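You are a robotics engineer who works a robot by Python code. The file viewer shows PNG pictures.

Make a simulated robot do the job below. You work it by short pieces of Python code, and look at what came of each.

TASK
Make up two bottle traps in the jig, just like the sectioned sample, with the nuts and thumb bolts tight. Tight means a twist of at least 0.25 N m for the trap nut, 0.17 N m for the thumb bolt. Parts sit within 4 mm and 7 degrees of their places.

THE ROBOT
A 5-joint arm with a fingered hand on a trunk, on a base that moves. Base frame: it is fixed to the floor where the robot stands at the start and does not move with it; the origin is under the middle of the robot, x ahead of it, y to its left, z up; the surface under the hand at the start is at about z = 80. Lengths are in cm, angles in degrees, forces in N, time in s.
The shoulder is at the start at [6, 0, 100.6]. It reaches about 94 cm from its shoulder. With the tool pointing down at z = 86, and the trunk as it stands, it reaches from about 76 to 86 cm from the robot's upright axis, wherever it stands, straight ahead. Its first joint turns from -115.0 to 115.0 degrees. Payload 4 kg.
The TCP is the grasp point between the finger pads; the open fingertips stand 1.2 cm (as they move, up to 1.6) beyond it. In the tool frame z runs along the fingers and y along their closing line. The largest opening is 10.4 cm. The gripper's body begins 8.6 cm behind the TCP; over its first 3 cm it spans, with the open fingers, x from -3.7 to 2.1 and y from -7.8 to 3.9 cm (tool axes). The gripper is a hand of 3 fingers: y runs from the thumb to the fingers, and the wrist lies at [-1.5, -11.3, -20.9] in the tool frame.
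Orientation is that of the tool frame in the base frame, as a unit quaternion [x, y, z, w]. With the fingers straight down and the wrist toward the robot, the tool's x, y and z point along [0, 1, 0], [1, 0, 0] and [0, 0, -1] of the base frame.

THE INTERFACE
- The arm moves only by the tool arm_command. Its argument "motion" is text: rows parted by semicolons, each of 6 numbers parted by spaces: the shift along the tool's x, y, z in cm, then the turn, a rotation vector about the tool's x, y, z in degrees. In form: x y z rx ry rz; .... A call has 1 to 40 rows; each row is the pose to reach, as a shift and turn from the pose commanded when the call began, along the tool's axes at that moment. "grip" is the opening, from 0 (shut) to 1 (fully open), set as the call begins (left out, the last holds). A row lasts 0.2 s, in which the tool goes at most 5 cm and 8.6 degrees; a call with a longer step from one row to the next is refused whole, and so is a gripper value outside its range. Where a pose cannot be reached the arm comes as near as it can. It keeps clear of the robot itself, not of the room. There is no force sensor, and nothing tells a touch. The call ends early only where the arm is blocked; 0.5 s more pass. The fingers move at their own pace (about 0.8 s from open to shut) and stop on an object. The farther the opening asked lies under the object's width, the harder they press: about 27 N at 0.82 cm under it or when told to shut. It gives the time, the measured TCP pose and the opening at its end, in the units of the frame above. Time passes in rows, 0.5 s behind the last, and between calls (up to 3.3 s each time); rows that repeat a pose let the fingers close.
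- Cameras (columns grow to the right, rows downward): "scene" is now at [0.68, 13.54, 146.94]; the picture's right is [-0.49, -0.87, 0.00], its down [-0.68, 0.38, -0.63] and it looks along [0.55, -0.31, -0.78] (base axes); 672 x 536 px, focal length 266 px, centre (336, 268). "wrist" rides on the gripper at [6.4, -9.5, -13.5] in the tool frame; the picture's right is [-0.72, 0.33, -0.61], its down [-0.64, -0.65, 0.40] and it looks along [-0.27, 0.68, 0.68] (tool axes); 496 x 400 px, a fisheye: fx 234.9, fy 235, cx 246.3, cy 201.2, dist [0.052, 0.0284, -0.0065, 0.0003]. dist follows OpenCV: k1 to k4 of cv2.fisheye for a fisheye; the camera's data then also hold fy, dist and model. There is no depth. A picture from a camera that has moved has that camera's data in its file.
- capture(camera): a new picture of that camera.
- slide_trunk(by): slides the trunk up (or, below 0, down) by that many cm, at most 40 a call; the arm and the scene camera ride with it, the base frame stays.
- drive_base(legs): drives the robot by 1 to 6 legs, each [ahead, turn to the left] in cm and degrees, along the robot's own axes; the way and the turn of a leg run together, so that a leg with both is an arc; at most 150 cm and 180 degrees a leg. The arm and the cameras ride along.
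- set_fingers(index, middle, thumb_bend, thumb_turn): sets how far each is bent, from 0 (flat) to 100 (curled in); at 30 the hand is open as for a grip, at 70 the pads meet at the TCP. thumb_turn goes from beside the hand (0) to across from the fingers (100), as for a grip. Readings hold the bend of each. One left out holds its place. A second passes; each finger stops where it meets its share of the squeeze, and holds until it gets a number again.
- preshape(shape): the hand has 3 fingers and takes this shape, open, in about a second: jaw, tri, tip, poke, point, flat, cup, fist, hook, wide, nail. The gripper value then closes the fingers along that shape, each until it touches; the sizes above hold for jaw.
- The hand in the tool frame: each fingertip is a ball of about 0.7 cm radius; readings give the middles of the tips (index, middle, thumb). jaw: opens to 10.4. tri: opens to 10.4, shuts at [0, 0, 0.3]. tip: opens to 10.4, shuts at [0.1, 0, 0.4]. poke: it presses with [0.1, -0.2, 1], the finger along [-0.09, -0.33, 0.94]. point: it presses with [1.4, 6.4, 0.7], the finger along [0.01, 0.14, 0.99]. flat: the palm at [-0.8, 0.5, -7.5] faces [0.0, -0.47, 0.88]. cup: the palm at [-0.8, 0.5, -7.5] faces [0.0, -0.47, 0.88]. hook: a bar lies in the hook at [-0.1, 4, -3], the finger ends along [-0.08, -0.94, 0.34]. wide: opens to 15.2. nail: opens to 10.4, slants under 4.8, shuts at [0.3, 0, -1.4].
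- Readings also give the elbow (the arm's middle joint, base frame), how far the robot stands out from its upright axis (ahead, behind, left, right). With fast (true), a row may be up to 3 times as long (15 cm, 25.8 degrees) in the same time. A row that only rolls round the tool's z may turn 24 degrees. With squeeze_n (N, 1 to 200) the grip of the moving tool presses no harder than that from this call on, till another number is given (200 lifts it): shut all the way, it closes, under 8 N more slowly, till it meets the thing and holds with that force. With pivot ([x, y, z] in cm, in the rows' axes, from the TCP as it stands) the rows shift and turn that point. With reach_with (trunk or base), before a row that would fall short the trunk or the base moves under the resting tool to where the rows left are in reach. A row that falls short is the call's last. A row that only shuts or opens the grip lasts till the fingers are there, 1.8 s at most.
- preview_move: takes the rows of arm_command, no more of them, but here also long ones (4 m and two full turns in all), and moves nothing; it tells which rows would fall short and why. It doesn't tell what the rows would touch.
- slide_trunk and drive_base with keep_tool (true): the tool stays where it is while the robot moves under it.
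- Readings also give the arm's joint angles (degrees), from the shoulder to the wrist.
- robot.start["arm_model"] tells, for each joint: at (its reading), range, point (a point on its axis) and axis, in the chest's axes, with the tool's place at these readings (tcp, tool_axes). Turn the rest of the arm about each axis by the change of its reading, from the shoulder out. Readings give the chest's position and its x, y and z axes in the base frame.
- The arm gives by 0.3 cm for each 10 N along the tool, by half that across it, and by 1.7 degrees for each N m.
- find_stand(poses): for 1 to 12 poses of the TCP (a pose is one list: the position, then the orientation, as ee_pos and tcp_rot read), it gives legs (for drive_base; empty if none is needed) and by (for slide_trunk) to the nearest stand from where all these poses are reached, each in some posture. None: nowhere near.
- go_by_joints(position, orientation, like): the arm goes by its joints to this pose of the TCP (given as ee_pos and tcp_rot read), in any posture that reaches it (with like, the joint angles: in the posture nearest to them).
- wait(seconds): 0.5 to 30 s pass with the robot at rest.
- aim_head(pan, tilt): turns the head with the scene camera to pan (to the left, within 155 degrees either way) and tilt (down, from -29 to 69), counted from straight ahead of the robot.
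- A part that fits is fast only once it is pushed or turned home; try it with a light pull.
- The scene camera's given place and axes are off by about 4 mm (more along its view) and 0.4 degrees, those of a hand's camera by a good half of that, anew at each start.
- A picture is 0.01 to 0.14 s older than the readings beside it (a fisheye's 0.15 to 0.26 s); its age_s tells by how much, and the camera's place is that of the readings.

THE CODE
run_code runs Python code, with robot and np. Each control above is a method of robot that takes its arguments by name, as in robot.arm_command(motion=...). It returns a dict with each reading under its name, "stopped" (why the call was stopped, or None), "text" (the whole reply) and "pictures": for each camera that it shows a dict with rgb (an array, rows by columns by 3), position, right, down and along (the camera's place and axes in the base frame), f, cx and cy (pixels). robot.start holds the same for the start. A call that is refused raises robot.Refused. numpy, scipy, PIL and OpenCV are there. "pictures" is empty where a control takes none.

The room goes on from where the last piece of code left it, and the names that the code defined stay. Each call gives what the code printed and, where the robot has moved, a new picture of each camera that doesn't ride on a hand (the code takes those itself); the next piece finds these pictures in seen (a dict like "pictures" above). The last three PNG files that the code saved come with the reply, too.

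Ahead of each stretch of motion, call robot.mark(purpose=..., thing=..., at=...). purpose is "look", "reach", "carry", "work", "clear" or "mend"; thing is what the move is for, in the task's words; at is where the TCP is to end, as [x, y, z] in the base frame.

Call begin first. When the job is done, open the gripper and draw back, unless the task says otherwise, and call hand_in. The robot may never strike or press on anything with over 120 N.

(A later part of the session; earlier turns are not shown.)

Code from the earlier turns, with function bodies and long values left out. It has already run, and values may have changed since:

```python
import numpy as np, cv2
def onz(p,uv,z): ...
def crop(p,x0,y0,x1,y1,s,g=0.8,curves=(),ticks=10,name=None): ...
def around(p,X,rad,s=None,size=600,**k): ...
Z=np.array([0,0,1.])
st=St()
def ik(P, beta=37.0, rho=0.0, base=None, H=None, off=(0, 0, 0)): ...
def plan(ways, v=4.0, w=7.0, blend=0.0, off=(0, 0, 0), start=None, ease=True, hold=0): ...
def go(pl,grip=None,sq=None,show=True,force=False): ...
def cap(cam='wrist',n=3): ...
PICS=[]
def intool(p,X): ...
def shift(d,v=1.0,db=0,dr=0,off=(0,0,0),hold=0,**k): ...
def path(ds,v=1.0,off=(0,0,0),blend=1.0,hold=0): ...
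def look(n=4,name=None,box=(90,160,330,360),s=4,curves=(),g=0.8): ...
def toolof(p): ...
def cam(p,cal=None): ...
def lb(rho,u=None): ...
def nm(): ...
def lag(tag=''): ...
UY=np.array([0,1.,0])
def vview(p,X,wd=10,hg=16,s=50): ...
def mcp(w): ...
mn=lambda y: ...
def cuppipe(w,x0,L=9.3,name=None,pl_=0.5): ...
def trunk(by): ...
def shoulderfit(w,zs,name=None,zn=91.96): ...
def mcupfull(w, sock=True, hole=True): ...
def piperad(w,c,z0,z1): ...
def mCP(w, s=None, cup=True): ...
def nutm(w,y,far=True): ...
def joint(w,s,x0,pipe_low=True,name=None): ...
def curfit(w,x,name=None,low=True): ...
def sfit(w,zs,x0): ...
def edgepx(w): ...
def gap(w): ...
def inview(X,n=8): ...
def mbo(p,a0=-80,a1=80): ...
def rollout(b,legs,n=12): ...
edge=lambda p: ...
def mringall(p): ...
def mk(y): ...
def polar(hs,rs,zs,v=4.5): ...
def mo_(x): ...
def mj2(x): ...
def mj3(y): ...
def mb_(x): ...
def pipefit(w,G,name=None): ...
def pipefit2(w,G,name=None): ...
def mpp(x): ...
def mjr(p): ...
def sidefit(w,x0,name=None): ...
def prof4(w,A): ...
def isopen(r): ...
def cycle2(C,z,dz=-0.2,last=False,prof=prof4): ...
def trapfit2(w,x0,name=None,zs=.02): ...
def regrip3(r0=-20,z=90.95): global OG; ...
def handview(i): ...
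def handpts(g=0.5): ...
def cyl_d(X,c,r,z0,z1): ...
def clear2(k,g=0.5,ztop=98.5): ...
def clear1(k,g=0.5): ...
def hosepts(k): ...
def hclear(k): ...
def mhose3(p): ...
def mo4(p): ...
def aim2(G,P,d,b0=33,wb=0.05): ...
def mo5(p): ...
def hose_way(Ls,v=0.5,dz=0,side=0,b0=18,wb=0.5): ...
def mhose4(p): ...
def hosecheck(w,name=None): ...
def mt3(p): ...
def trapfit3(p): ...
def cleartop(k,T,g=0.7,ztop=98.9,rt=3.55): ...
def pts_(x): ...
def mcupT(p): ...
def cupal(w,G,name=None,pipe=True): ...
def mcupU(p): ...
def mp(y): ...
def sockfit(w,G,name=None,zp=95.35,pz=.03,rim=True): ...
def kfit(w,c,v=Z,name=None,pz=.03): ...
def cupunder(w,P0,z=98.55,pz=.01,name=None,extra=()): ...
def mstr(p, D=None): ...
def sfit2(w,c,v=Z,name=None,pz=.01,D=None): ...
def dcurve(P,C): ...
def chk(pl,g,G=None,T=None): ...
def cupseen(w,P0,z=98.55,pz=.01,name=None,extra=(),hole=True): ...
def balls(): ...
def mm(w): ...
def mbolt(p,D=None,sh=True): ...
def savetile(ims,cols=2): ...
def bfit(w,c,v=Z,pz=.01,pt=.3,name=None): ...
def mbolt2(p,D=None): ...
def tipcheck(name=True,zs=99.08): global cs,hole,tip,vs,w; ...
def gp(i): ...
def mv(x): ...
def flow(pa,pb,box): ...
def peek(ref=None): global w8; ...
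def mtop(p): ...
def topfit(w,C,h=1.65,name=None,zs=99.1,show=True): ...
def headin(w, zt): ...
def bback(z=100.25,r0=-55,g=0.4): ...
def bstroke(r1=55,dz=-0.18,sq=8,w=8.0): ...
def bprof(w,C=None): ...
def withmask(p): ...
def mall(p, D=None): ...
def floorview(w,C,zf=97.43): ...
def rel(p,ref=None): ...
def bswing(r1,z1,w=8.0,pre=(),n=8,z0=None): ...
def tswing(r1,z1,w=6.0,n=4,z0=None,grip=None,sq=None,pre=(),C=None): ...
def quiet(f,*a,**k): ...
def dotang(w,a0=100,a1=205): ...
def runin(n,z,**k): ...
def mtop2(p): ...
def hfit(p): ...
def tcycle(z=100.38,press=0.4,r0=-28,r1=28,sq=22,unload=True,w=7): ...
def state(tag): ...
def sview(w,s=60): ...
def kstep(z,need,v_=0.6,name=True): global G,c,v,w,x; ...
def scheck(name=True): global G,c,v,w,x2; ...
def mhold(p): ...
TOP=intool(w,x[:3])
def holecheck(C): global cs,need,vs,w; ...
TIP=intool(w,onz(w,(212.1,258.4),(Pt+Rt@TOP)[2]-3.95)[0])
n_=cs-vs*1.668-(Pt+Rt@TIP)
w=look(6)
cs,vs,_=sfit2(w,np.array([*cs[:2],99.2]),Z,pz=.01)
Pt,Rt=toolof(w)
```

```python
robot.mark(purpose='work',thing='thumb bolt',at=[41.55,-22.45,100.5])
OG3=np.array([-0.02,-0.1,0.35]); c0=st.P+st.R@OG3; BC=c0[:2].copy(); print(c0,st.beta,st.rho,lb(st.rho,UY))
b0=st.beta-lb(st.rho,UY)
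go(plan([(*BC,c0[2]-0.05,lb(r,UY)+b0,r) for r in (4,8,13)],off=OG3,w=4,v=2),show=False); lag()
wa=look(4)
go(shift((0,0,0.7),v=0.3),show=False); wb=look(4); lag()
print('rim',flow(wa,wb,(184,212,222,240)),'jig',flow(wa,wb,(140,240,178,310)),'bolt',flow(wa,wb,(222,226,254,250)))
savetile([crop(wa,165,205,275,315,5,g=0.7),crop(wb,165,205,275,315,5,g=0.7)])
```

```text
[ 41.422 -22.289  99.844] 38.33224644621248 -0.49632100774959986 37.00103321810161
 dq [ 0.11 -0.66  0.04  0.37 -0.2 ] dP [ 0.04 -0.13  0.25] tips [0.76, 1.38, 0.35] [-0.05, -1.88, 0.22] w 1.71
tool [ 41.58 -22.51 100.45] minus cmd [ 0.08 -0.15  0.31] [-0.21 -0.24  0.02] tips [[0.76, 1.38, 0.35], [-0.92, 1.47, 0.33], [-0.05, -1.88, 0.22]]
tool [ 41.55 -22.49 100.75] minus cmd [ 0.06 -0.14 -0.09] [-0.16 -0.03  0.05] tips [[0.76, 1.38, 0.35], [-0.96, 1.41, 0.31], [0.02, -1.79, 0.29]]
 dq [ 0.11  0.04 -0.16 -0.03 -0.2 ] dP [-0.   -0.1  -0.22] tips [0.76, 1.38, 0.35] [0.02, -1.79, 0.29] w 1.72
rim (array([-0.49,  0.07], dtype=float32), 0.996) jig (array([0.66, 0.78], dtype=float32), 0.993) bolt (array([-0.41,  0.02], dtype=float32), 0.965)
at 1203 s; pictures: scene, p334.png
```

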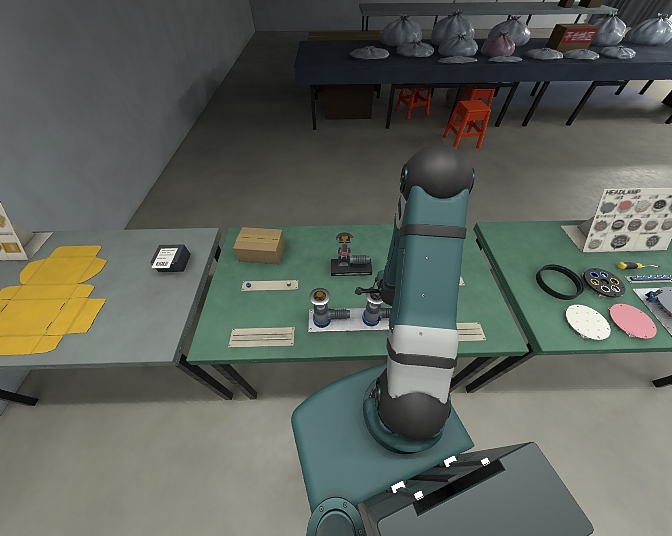

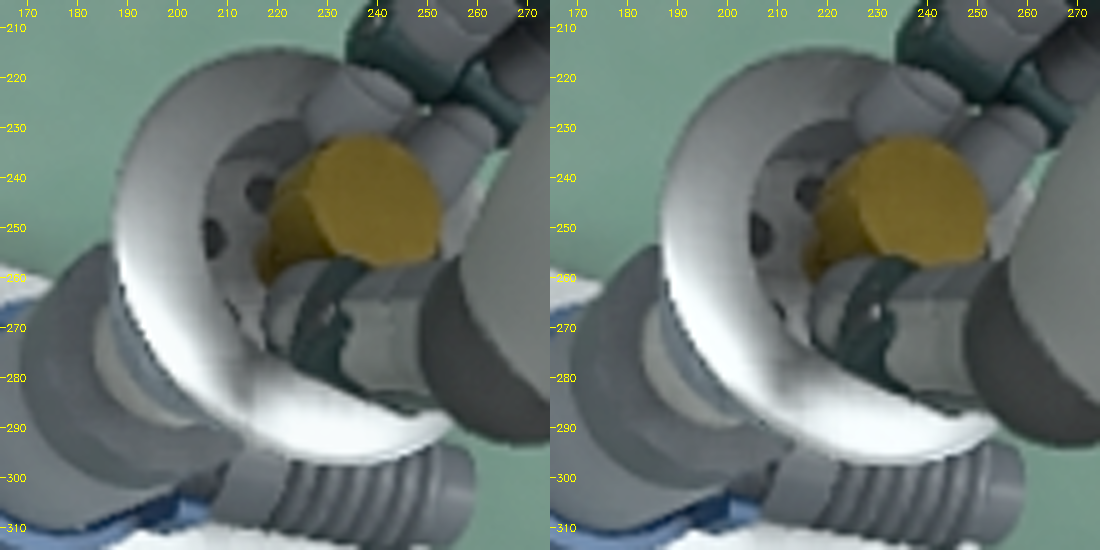

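```python
OG3=np.array([-0.02,-0.15,0.35]); BC=np.array([41.45,-22.33])
ways=[(*BC,99.85,st.beta,st.rho,0.3),(*BC,99.85,lb(22,UY),22),(*BC,99.9,lb(30,UY),30),(*BC,100.25,lb(30,UY),30,0.3)]
go(plan(ways,off=OG3,w=6,v=3),show=False)
DR=[]
def fcycle(z,press=0.36,r0=-34,r1=34,sq=22):
    global BC
    tswing(r0,z,w=8.4,grip=0.4); w1=quiet(look,3); x,b=quiet(topfit,w1,BC,h=1.55,show=False); h=hfit(w1)[0][5]
    Pt,Rt=toolof(w1); g=Pt+Rt@OG3; e=b-g; dP=(Pt-st.P+np.array(st.r['ee_pos'])-st.P)/2; DR.append(dP)
    if np.abs(e[:2]).max()>0.7: print('OFF',e,b); return None
    BC=BC+0.3*e[:2]; zc=z-np.clip(np.mean(DR[-4:],0)[2]-0.04,-0.3,0.3)
    k0=ik(st.P,st.beta,st.rho)
    ways=[(*BC,zc-press*0.8,st.beta,st.rho,0.3)]+[(*BC,zc-press,lb(r0+(r1-r0)*s,UY),r0+(r1-r0)*s) for s in (.25,.5,.75,1)]+[(*BC,zc-press*0.25,lb(r1,UY),r1,0.3)]
    go([k0,k0]+plan(ways,off=OG3,w=7.5,v=3),grip=0,sq=sq,show=False)
    t=np.array(st.r['fingertips']); w2=quiet(look,3); d=dotang(w2,100-DOFF,205-DOFF)
    print('h %.2f %.2f'%(x[5],h),'top',b.round(2),'e',e[:2].round(2),'dP',dP.round(2),'dot',d[:2],'tips',t[:,:2].tolist())
    if min(t[0,1],t[1,1])<0.6 or t[2,1]>-1.2: print('BAD GRIP'); return None
    return w1,w2,d
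DOFF=25
BLOG=[]
def runin(n,z,**k):
    for i in range(n):
        o=fcycle(z,**k)
        if o is None: break
        BLOG.append(o)
        if len(BLOG)>1:
            da=(o[2][0]-BLOG[-2][2][0]+45)%60-45
            if da<-8: print('cup moved',da); break
    savetile([crop(o[0],180,200,270,300,4,g=0.7) for o in BLOG[-3:]]+[crop(o[1],180,205,270,305,4,g=0.7) for o in BLOG[-3:]],3)
runin(2,100.35)
```

```text
h 1.72 1.67 top [ 41.69 -22.53 100.84] e [ 0.16 -0.14] dP [ 0.05 -0.06  0.09] dot (152.0, 53.9) tips [[0.92, 1.41], [-0.88, 1.37], [-0.05, -1.83]]
h 1.67 1.67 top [ 41.48 -22.28 100.86] e [-0.09 -0.03] dP [0.08 0.11 0.09] dot (96.0, 11.5) tips [[0.86, -0.34], [-0.83, -0.07], [0.15, -0.31]]
BAD GRIP
at 1221 s; pictures: scene, p335.png
```

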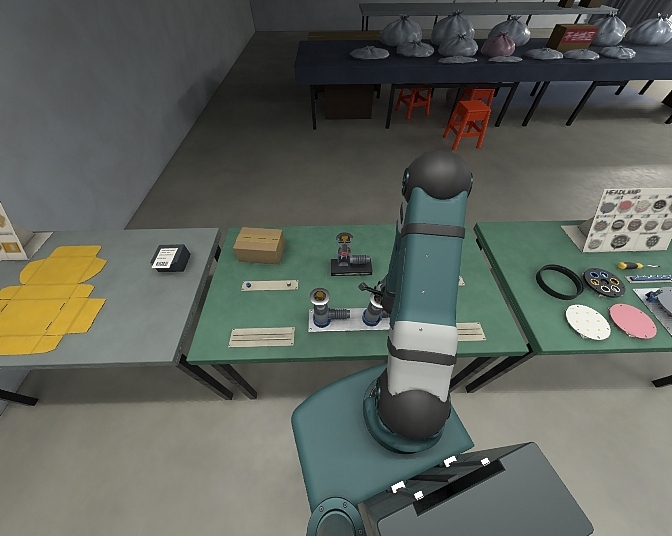

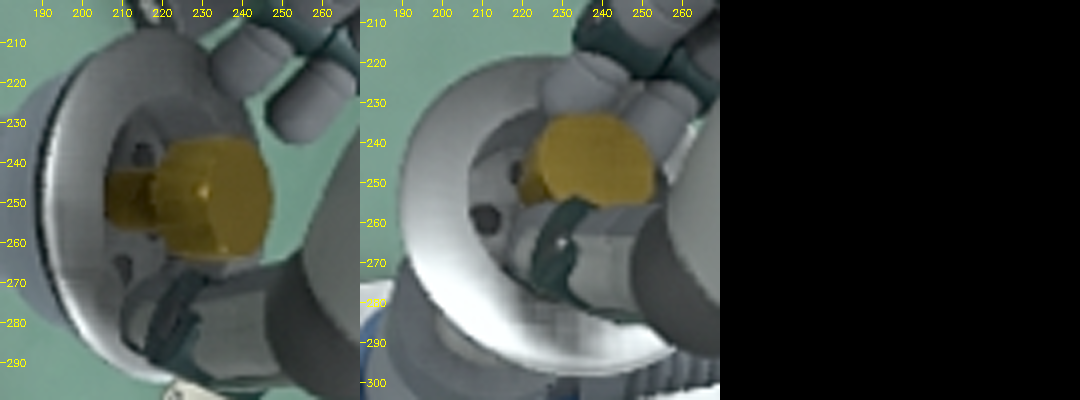

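```python
w=look(4,name=nm(),box=(120,160,340,390),s=4.5); lag(); print(st.P,st.rho,balls().round(2))
S=cap('scene',4); s=cam(S); around(s,np.array([42,-24,90]),16,size=700,name=nm())
```

```text
tool [ 41.71 -22.52 100.58] minus cmd [0.21 0.04 0.05] [ 0.07 -0.22  0.02] tips [[0.86, -0.34, 0.22], [-0.83, -0.07, 0.21], [0.15, -0.31, -0.15]]
 dq [-0.14 -0.07 -0.27  0.1   0.3 ] dP [0.14 0.02 0.02] tips [0.86, -0.34, 0.22] [0.15, -0.31, -0.15] w 0.0
[ 41.5   -22.566 100.539] 34.0 [[ 42.07 -21.65 100.71]
 [ 41.18 -22.97 100.08]
 [ 41.54 -22.25 100.78]]
at 1221 s; pictures: p336.png, p337.png
```

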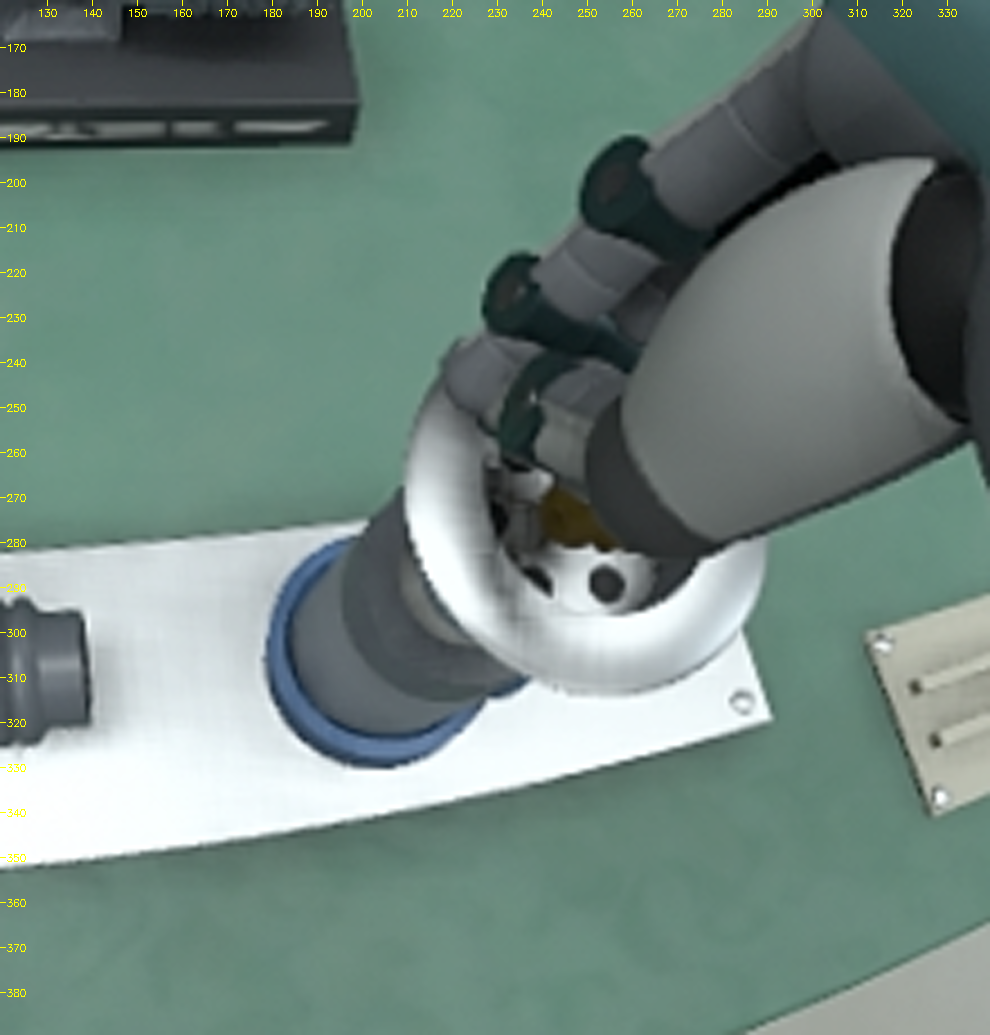

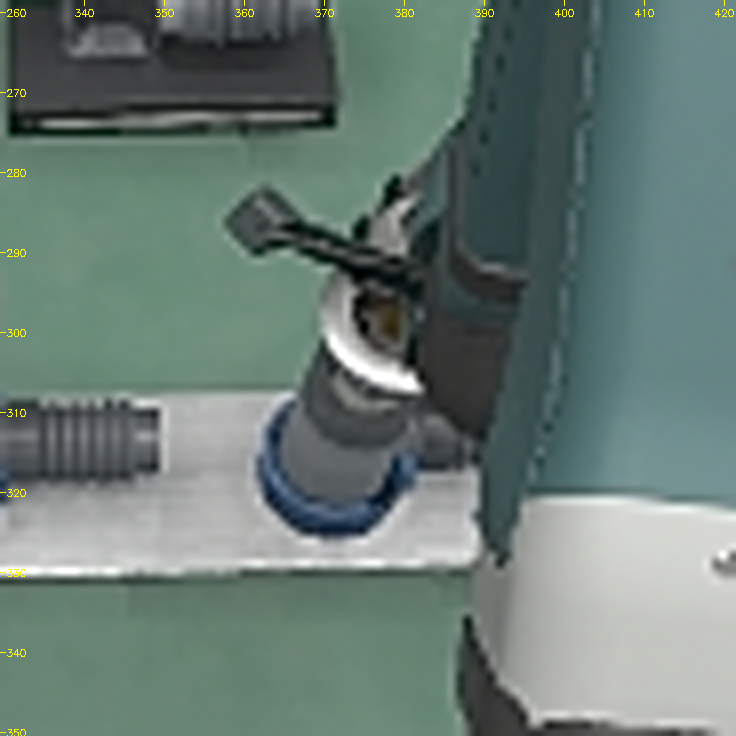

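```python
robot.mark(purpose='mend',thing='thumb bolt',at=list((st.P+[0,0,.6]).round(1)))
go(shift((0,0,0.6),v=0.25),grip=0.45,show=False)
w=look(4,name=nm(),box=(120,160,340,390),s=4.5)
S=cap('scene',4); s=cam(S); around(s,np.array([42,-24,90]),16,size=700,name=nm())
```

```text
tool [ 41.56 -22.71 101.18] minus cmd [ 0.06 -0.15  0.04] [-0.15 -0.13  0.07] tips [[0.85, 3.1, 0.37], [-0.99, 2.97, 0.4], [-0.05, -3.16, 0.26]]
at 1224 s; pictures: scene, p338.png, p339.png
```

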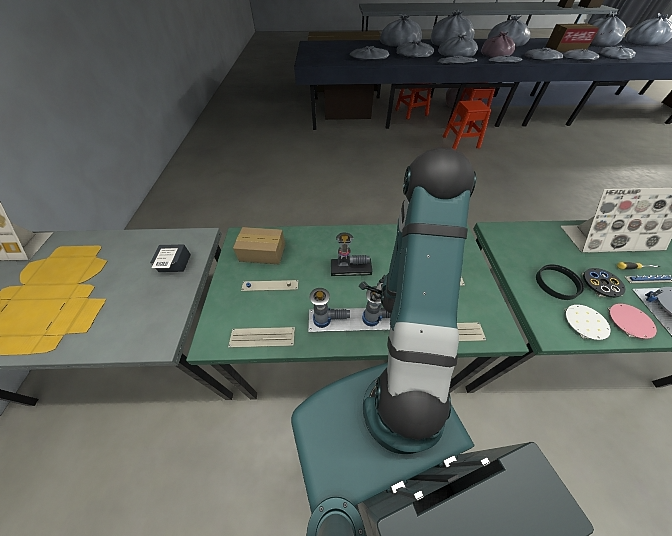

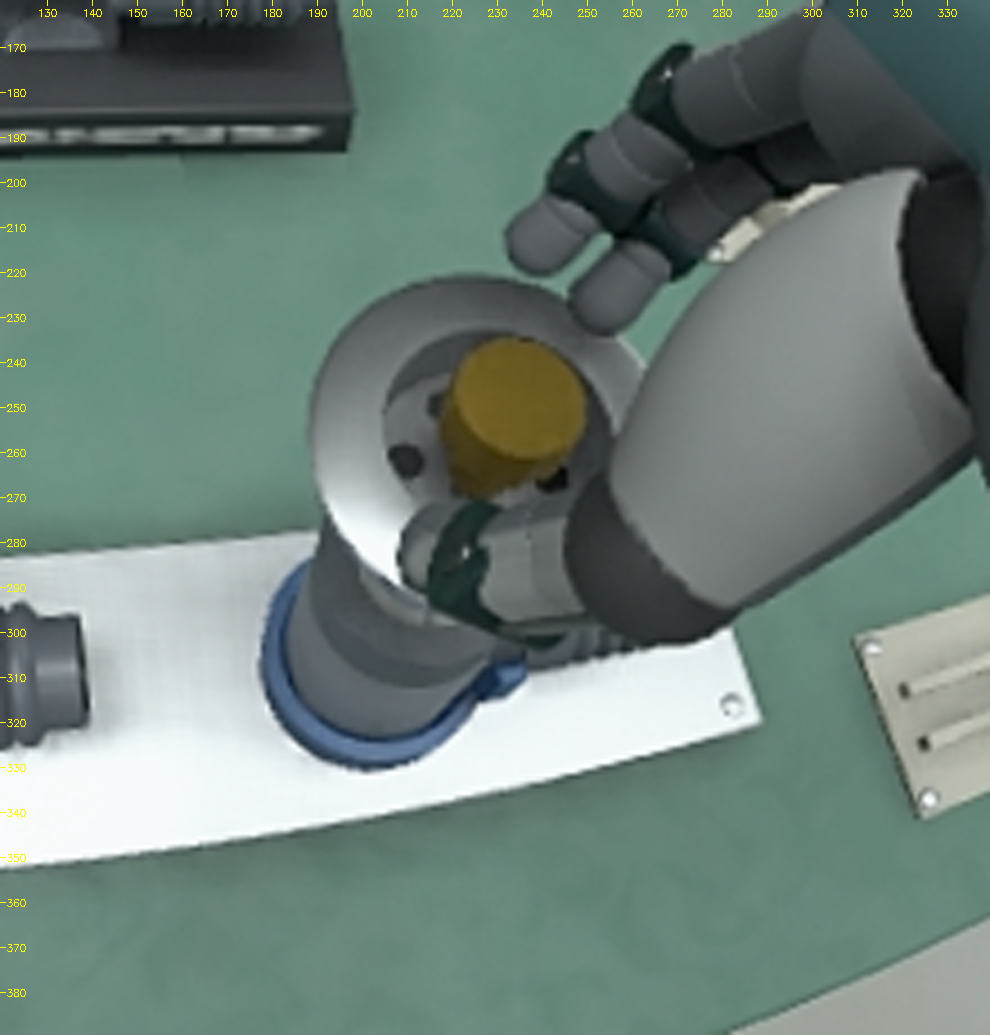

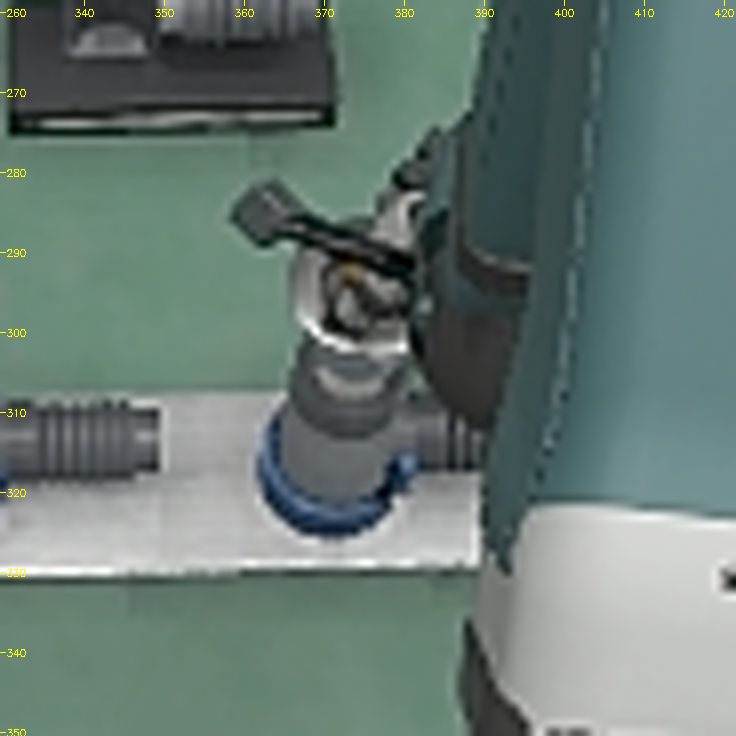

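```python
robot.mark(purpose='work',thing='thumb bolt',at=[41.55,-22.45,100.5])
def fcycle(z,press=0.38,r0=-27,r1=26,sq=22):
    global BC
    tswing(r0,z,w=8.4,grip=0.4); w1=quiet(look,3); x,b=quiet(topfit,w1,BC,h=1.55,show=False); h=hfit(w1)[0][5]
    Pt,Rt=toolof(w1); g=Pt+Rt@OG3; e=b-g; dP=(Pt-st.P+np.array(st.r['ee_pos'])-st.P)/2; DR.append(dP)
    if np.abs(e[:2]).max()>0.7: print('OFF',e,b); return None
    BC=BC+0.25*e[:2]; zc=z
    go(shift((0,0,0)),grip=0,sq=sq,show=False); t0=np.array(st.r['fingertips'])
    if min(t0[0,1],t0[1,1])<0.7 or t0[2,1]>-1.35: print('BAD CLOSE',t0); return None
    ways=[(*BC,zc-press*0.8,st.beta,st.rho,0.3)]+[(*BC,zc-press,lb(r0+(r1-r0)*s,UY),r0+(r1-r0)*s) for s in (.25,.5,.75,1)]+[(*BC,zc-press*0.3,lb(r1,UY),r1,0.3)]
    go(plan(ways,off=OG3,w=7,v=3),show=False)
    t=np.array(st.r['fingertips']); w2=quiet(look,3); d=dotang(w2,100-DOFF,205-DOFF)
    print('h %.2f %.2f'%(x[5],h),'top',b.round(2),'e',e[:2].round(2),'dP',dP.round(2),'dot',d[:2],'tips',t[:,:2].tolist())
    if min(t[0,1],t[1,1])<0.6 or t[2,1]>-1.2: print('BAD GRIP'); return None
    m=np.mean(DR[-5:],0)
    if len(DR)>=5 and np.abs(m).max()>0.16:
        corr=np.where(np.abs(m)>0.1,m,0)*[1,1,0.7]; st.P=st.P+corr; BC=BC+corr[:2]; DR.clear(); print('drift',corr.round(2))
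    return w1,w2,d
DR.clear(); BLOG=[]
runin(5,100.27)
```

```text
h 1.60 1.55 top [ 41.59 -22.43 100.71] e [0.16 0.01] dP [-0.07 -0.11  0.02] dot (151.0, 33.3) tips [[0.89, 1.32], [-0.92, 1.52], [0.13, -1.73]]
BAD CLOSE [[ 0.96  0.75  0.49]
 [-0.81  0.68  0.43]
 [ 0.   -2.75  0.25]]
at 1235 s; pictures: scene, p340.png
```

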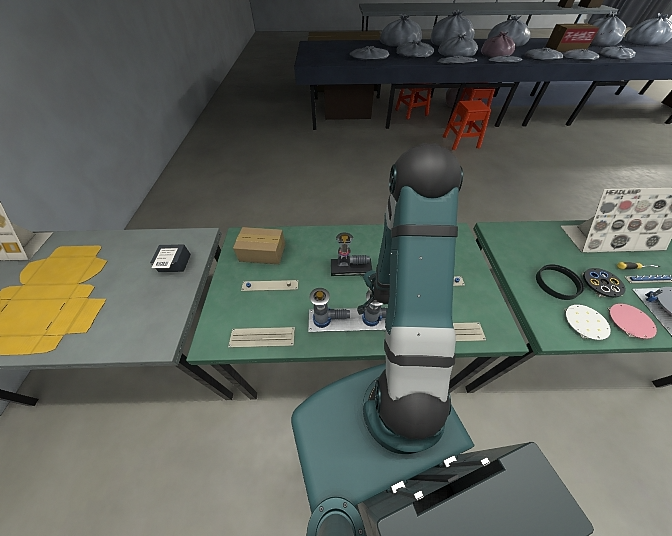

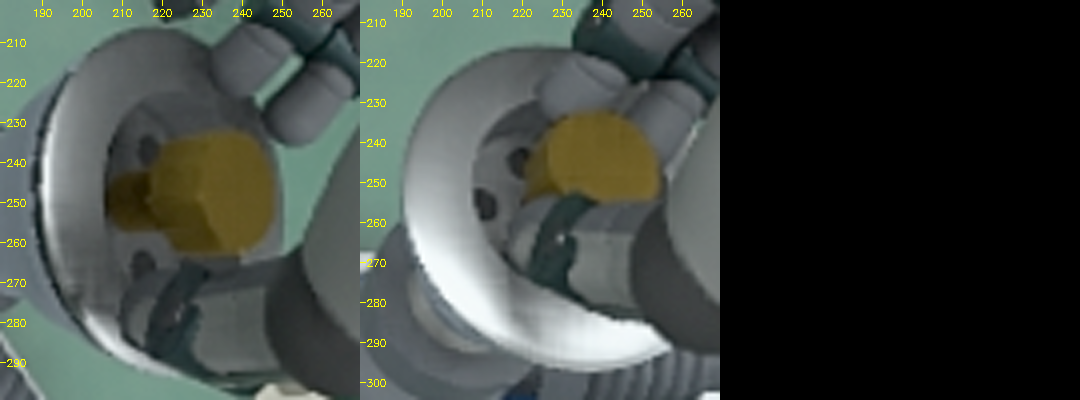

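```python
wprev=withmask(PICS[-1])
w=look(4); lag(); print(balls().round(2)); x,b=topfit(w,BC-[0.6,0.2])
savetile([crop(wprev,150,190,290,330,4,g=0.7),crop(w,150,190,290,330,4,g=0.7)])
print(topfit(wprev,BC)[1], toolof(wprev)[0]+toolof(wprev)[1]@OG3)
```

```text
tool [ 41.72 -22.33 100.74] minus cmd [ 0.08 -0.09  0.14] [ 0.02 -0.29 -0.27] tips [[0.96, 0.75, 0.49], [-0.81, 0.68, 0.43], [0.0, -2.75, 0.25]]
 dq [ 0.11 -0.29 -0.   -0.09  0.2 ] dP [ 0.07 -0.09  0.16] tips [0.96, 0.75, 0.49] [0.0, -2.75, 0.25] w 1.42
[[ 42.34 -21.44  99.99]
 [ 42.54 -23.11 100.57]
 [ 39.02 -22.84 100.48]]
fit [ 40.786 -22.219  99.363   0.282  -2.149   1.652   0.111   0.001] sd [0.018 0.013 0.022 0.269 0.251 0.019 0.011 0.017] n 54 med 0.12 per curve [(10, 13), (4, 12), (7, 7), (3, 7), (0, 6), (0, 6), (11, 14), (7, 10), (4, 5), (0, 5)]
rim [ 40.79 -22.22  99.36] v [-0.037 -0.005  0.999] bolt over rim 1.652 side 0.11 top [ 40.8  -22.14 101.01] az -40
fit [ 41.544 -22.379  99.227  -1.018  -0.767   1.634   0.085  -0.003] sd [0.066 0.034 0.072 0.39  0.401 0.031 0.015 0.02 ] n 53 med 0.14 per curve [(10, 13), (0, 12), (7, 7), (1, 7), (2, 6), (0, 6), (12, 14), (8, 10), (5, 5), (0, 5)]
rim [ 41.54 -22.38  99.23] v [-0.013  0.018  1.   ] bolt over rim 1.634 side 0.09 top [ 41.57 -22.28 100.86] az -38
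[ 41.573 -22.281 100.861] [ 41.606 -22.5   100.427]
at 1235 s; pictures: p341.png
```

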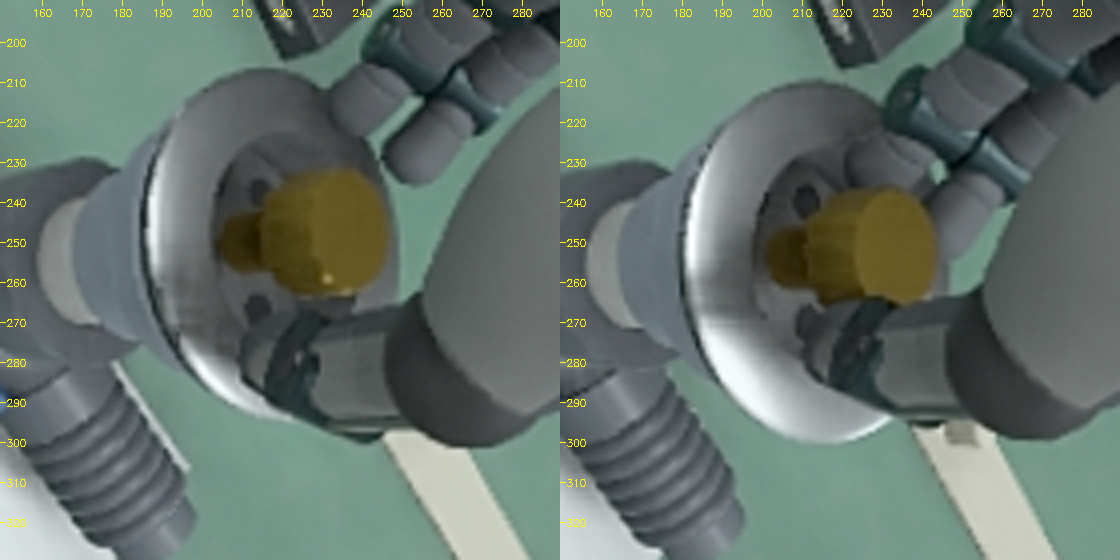

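```python
go(shift((0,0,0.05),v=0.2),grip=0.42,show=False)
w=look(4); x,b=topfit(w,BC); Pt,Rt=toolof(w); print('grip centre',(Pt+Rt@OG3).round(2))
if np.linalg.norm((b-(Pt+Rt@OG3))[:2])<0.4:
    go(shift((0,0,0)),grip=0,sq=22,show=False); print(st.r['fingertips'])
w2=look(4)
savetile([crop(w,150,190,290,330,4,g=0.7),crop(w2,150,190,290,330,4,g=0.7)])
```

```text
tool [ 41.71 -22.34 100.66] minus cmd [ 0.07 -0.11  0.01] [ 0.08 -0.16 -0.22] tips [[0.89, 3.0, 0.43], [-0.92, 2.88, 0.37], [0.06, -2.97, 0.29]]
fit [ 41.602 -22.529  99.083   0.76   -1.669   1.667  -0.141   0.005] sd [0.073 0.039 0.078 0.354 0.367 0.026 0.015 0.017] n 49 med 0.11 per curve [(10, 13), (0, 12), (7, 7), (0, 7), (5, 6), (0, 6), (6, 14), (8, 10), (5, 5), (0, 5)]
rim [ 41.6  -22.53  99.08] v [-0.029 -0.013  0.999] bolt over rim 1.667 side -0.14 top [ 41.47 -22.66 100.75] az -38
grip centre [ 41.58 -22.48 100.33]
[[0.77, 2.05, 0.19], [-0.8, 1.72, 0.37], [0.15, -1.36, 0.23]]
tool [ 41.67 -22.34 100.67] minus cmd [ 0.03 -0.11  0.02] [ 0.1  -0.17 -0.17] tips [[0.77, 2.05, 0.19], [-0.8, 1.72, 0.37], [0.15, -1.36, 0.23]]
at 1238 s; pictures: scene, p342.png
```

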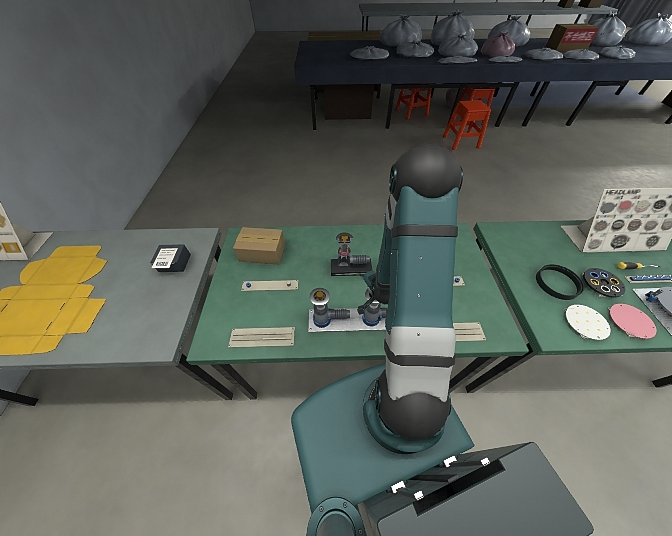

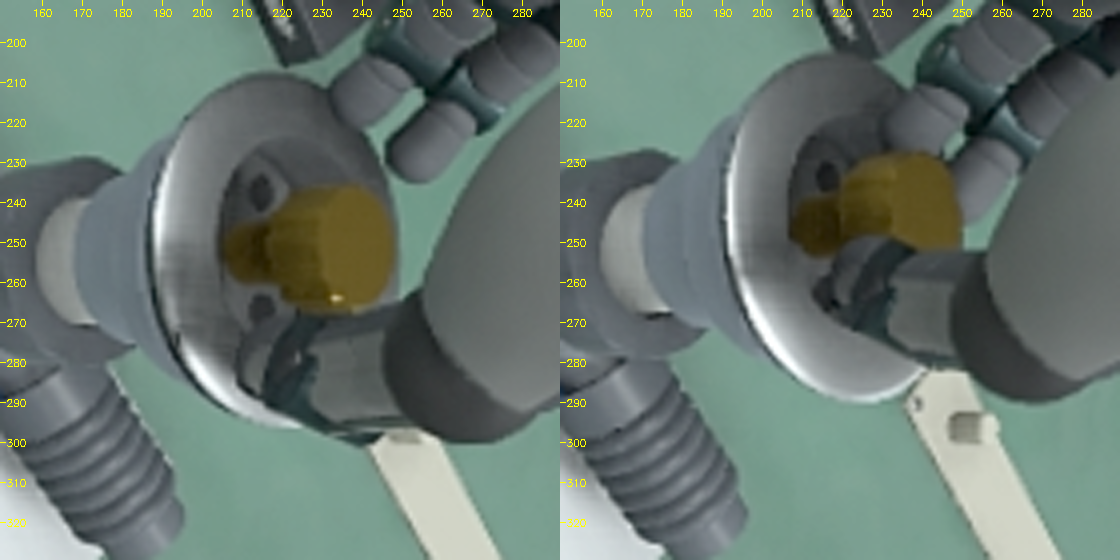

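```python
BC=np.array([41.5,-22.42])
runin(4,100.42,r0=-24,r1=26)
```

```text
h 1.69 1.68 top [ 41.56 -22.26 100.99] e [0.08 0.23] dP [-0.02 -0.11  0.02] dot (157.0, 47.5) tips [[0.8, 1.4], [-0.88, 1.55], [0.05, -1.77]]
h 1.76 1.69 top [ 41.53 -22.64 100.74] e [-0.02 -0.21] dP [ 0.02 -0.08 -0.  ] dot (154.0, 49.7) tips [[0.87, 1.3], [-0.88, 1.55], [0.09, -1.68]]
h 1.69 1.66 top [ 41.65 -22.46 100.74] e [ 0.03 -0.13] dP [0.08 0.09 0.03] dot (150.0, 52.1) tips [[0.86, 1.19], [-0.95, 1.4], [0.02, -1.77]]
h 1.68 1.65 top [ 41.57 -22.53 100.78] e [-0.08 -0.09] dP [ 0.1  -0.01  0.09] dot (149.0, 49.9) tips [[0.79, 1.22], [-1.05, 1.4], [-0.06, -1.79]]
at 1268 s; pictures: scene, p343.png
```

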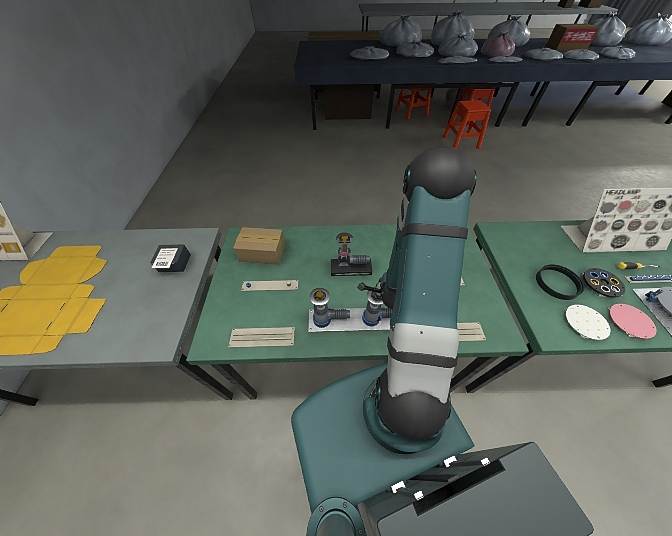

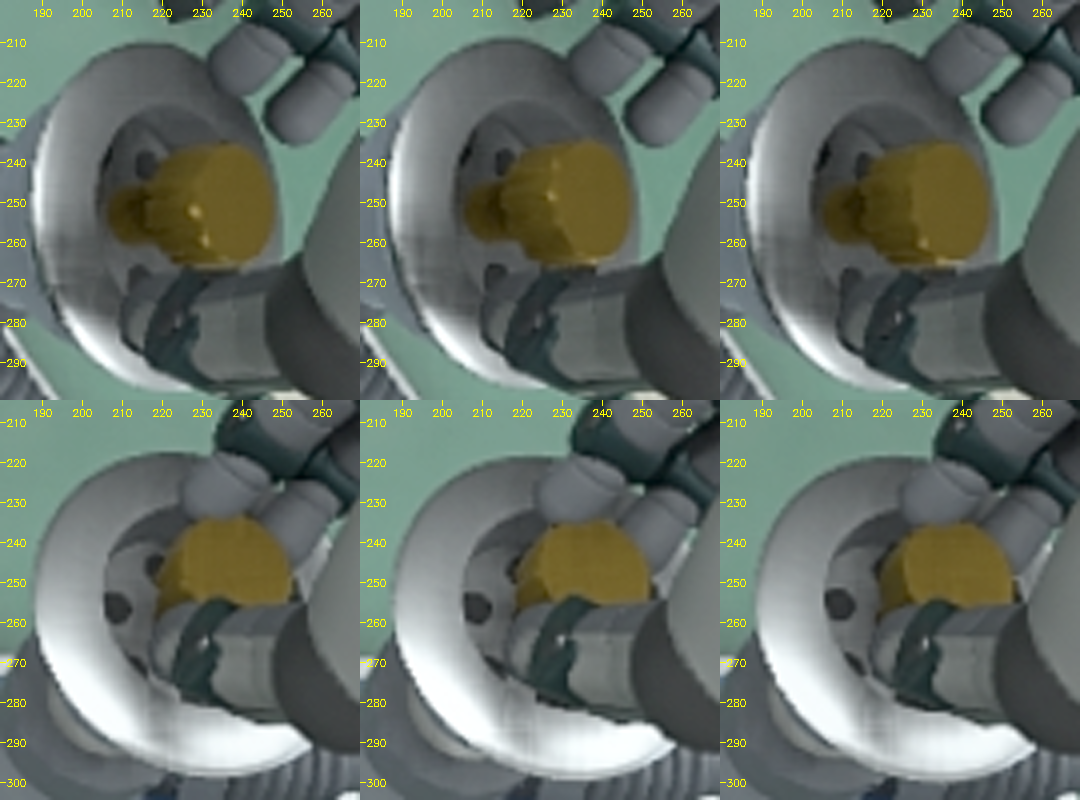

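```python
runin(9,100.4,r0=-25,r1=27,press=0.4)
```

```text
h 1.72 1.64 top [ 41.55 -22.62 100.75] e [ 0.08 -0.07] dP [-0.04 -0.12 -0.06] dot (146.0, 45.6) tips [[0.82, 1.59], [-1.04, 1.47], [0.02, -1.6]]
h 1.64 1.60 top [ 41.5  -22.39 100.77] e [-0.13  0.16] dP [ 0.11 -0.11  0.01] dot (146.0, 45.0) tips [[1.05, 1.4], [-0.88, 1.24], [0.0, -1.74]]
h 1.61 1.64 top [ 41.68 -22.55 100.83] e [0.1  0.03] dP [ 0.07 -0.09  0.11] dot (142.0, 47.3) tips [[0.96, 1.52], [-0.77, 1.34], [-0.09, -1.67]]
h 1.67 1.64 top [ 41.64 -22.48 100.77] e [0.14 0.09] dP [-0.02 -0.11  0.11] dot (141.0, 47.6) tips [[0.87, 1.41], [-0.91, 1.22], [0.1, -1.96]]
h 1.62 1.59 top [ 41.65 -22.48 100.7 ] e [ 0.13 -0.02] dP [-0.12 -0.07 -0.01] dot (139.0, 45.6) tips [[0.82, 1.4], [-0.91, 1.38], [-0.03, -1.8]]
h 1.57 1.60 top [ 41.53 -22.29 100.83] e [-0.11  0.11] dP [0.05 0.05 0.03] dot (130.0, 48.6) tips [[0.89, 1.24], [-0.96, 1.26], [-0.12, -1.82]]
cup moved -9.0
at 1316 s; pictures: scene, p344.png
```

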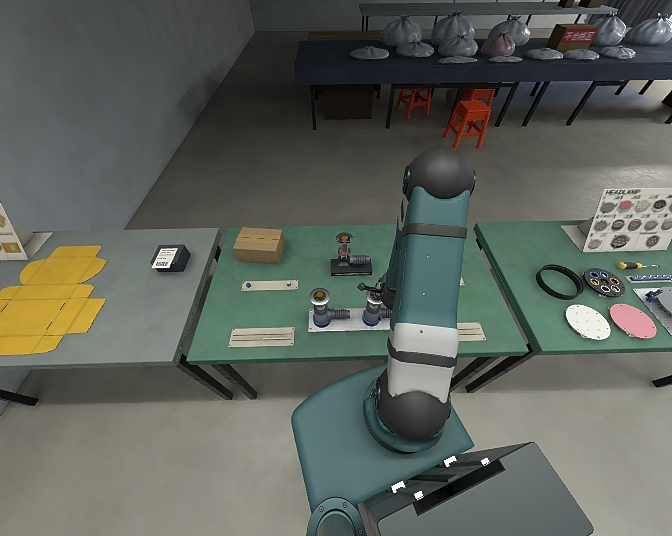

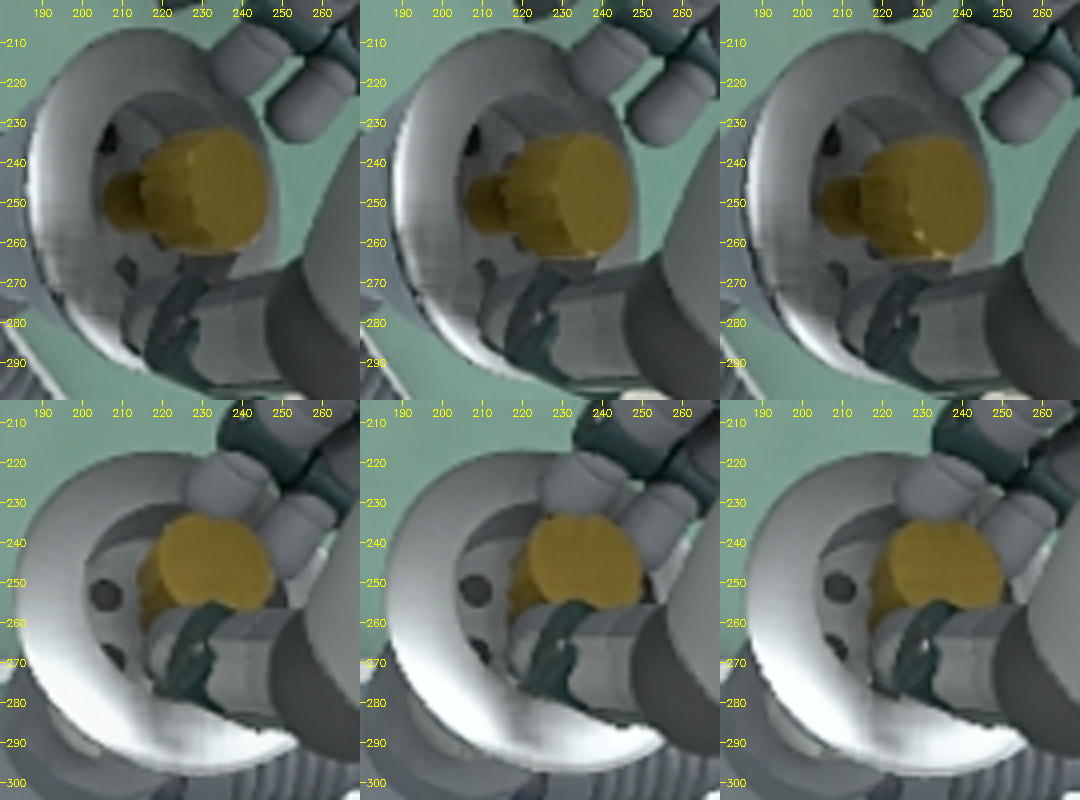

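```python
def runin(n,z,dz=0,stop=-8,**k):
    for i in range(n):
        o=fcycle(z+dz*i,**k)
        if o is None: break
        BLOG.append(o)
        if len(BLOG)>1:
            da=(o[2][0]-BLOG[-2][2][0]+45)%60-45
            if da<stop: print('cup moved',da); break
    savetile([crop(o[0],180,200,270,300,4,g=0.7) for o in BLOG[-3:]]+[crop(o[1],180,205,270,305,4,g=0.7) for o in BLOG[-3:]],3)
runin(11,100.4,dz=-0.005,stop=-14,r0=-25,r1=27,press=0.5)
```

```text
h 1.59 1.56 top [ 41.57 -22.48 100.77] e [-0.04  0.05] dP [ 0.02 -0.13  0.01] dot (126.0, 45.8) tips [[0.88, 1.49], [-0.83, 1.29], [-0.04, -1.79]]
h 1.47 1.55 top [ 41.47 -22.32 100.87] e [-0.04  0.11] dP [-0.08 -0.06 -0.03] dot (130.0, 42.8) tips [[0.88, 1.33], [-0.96, 1.41], [0.14, -1.84]]
h 1.57 1.54 top [ 41.42 -22.44 100.8 ] e [-0.07 -0.05] dP [-0.07 -0.05 -0.02] dot (125.0, 38.2) tips [[0.89, 1.36], [-0.93, 1.72], [-0.01, -1.58]]
h 1.59 1.55 top [ 41.69 -22.47 100.67] e [ 0.22 -0.1 ] dP [-0.05 -0.06  0.05] dot (128.0, 42.0) tips [[0.92, 1.25], [-0.98, 1.46], [0.06, -1.82]]
h 1.52 1.51 top [ 41.47 -22.51 100.67] e [-0.08 -0.06] dP [-0.05 -0.04  0.06] dot (125.0, 39.7) tips [[0.94, 1.39], [-0.85, 1.55], [0.01, -1.59]]
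h 1.56 1.56 top [ 41.72 -22.54 100.75] e [ 0.02 -0.19] dP [0.1  0.04 0.21] dot (125.0, 37.9) tips [[0.86, 1.21], [-0.84, 1.56], [0.08, -1.7]]
h 1.51 1.52 top [ 41.7  -22.58 100.59] e [ 0.08 -0.18] dP [0.07 0.05 0.1 ] dot (123.0, 37.5) tips [[0.88, 1.21], [-1.04, 1.46], [-0.08, -1.69]]
h 1.51 1.51 top [ 41.45 -22.47 100.69] e [-0.08  0.07] dP [-0.07 -0.02  0.02] dot (122.0, 34.2) tips [[0.88, 1.35], [-0.99, 1.3], [0.04, -1.75]]
h 1.52 1.48 top [ 41.55 -22.63 100.63] e [-0.01 -0.09] dP [-0.02 -0.05  0.07] dot (119.0, 37.7) tips [[0.99, 1.65], [-0.96, 1.6], [0.08, -1.52]]
h 1.53 1.48 top [ 41.48 -22.47 100.64] e [-0.11  0.01] dP [-0.01  0.01  0.08] dot (124.0, 35.5) tips [[0.96, 1.18], [-0.86, 1.34], [0.06, -1.79]]
h 1.51 1.47 top [ 41.57 -22.53 100.65] e [ 0.04 -0.08] dP [-0.02  0.04  0.09] dot (124.0, 41.2) tips [[0.95, 1.29], [-0.87, 1.38], [-0.02, -1.71]]
at 1405 s; pictures: scene, p345.png
```

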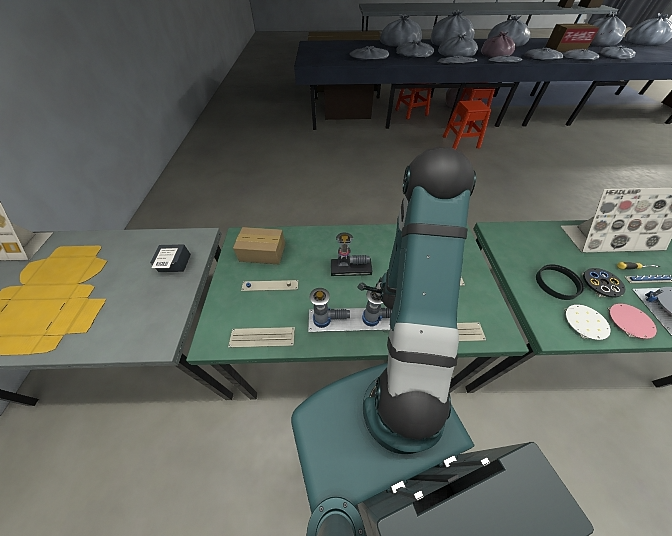

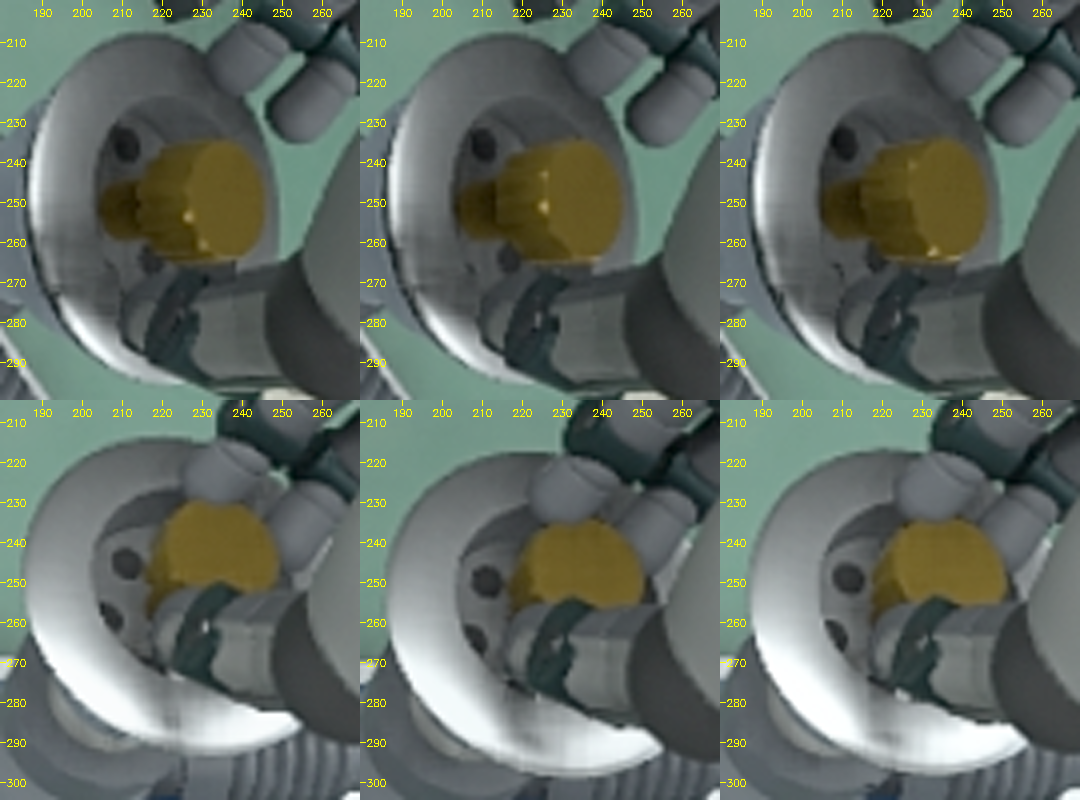

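```python
runin(10,100.34,dz=-0.007,stop=-9,r0=-22,r1=25,press=0.5)
```

```text
h 1.52 1.49 top [ 41.54 -22.57 100.63] e [ 0.02 -0.02] dP [-0.05 -0.03  0.09] dot (121.0, 38.9) tips [[0.91, 1.49], [-0.8, 1.43], [-0.05, -1.61]]
h 1.50 1.47 top [ 41.6  -22.39 100.7 ] e [0.05 0.2 ] dP [ 0.02 -0.05  0.08] dot (119.0, 38.8) tips [[0.97, 1.48], [-1.05, 1.36], [0.01, -1.69]]
h 1.46 1.45 top [ 41.61 -22.52 100.62] e [-0.03 -0.02] dP [ 0.03 -0.    0.06] dot (119.0, 38.3) tips [[0.91, 1.15], [-0.92, 1.22], [0.01, -1.8]]
h 1.47 1.47 top [ 41.71 -22.5  100.51] e [ 0.08 -0.03] dP [0.03 0.04 0.1 ] dot (119.0, 35.4) tips [[0.9, 1.37], [-0.85, 1.38], [0.01, -1.8]]
h 1.46 1.42 top [ 41.59 -22.46 100.56] e [0.06 0.05] dP [-0.05 -0.05  0.1 ] dot (117.0, 32.7) tips [[0.9, 1.53], [-0.98, 1.57], [-0.05, -1.61]]
h 1.44 1.40 top [ 41.75 -22.47 100.46] e [ 0.18 -0.01] dP [-0.05  0.01  0.02] dot (114.0, 34.5) tips [[0.96, 1.39], [-0.86, 1.32], [0.04, -1.67]]
BAD CLOSE [[ 1.03  1.54  0.69]
 [-0.92  0.38  0.34]
 [ 0.02 -3.01  0.47]]
at 1451 s; pictures: scene, p346.png
```

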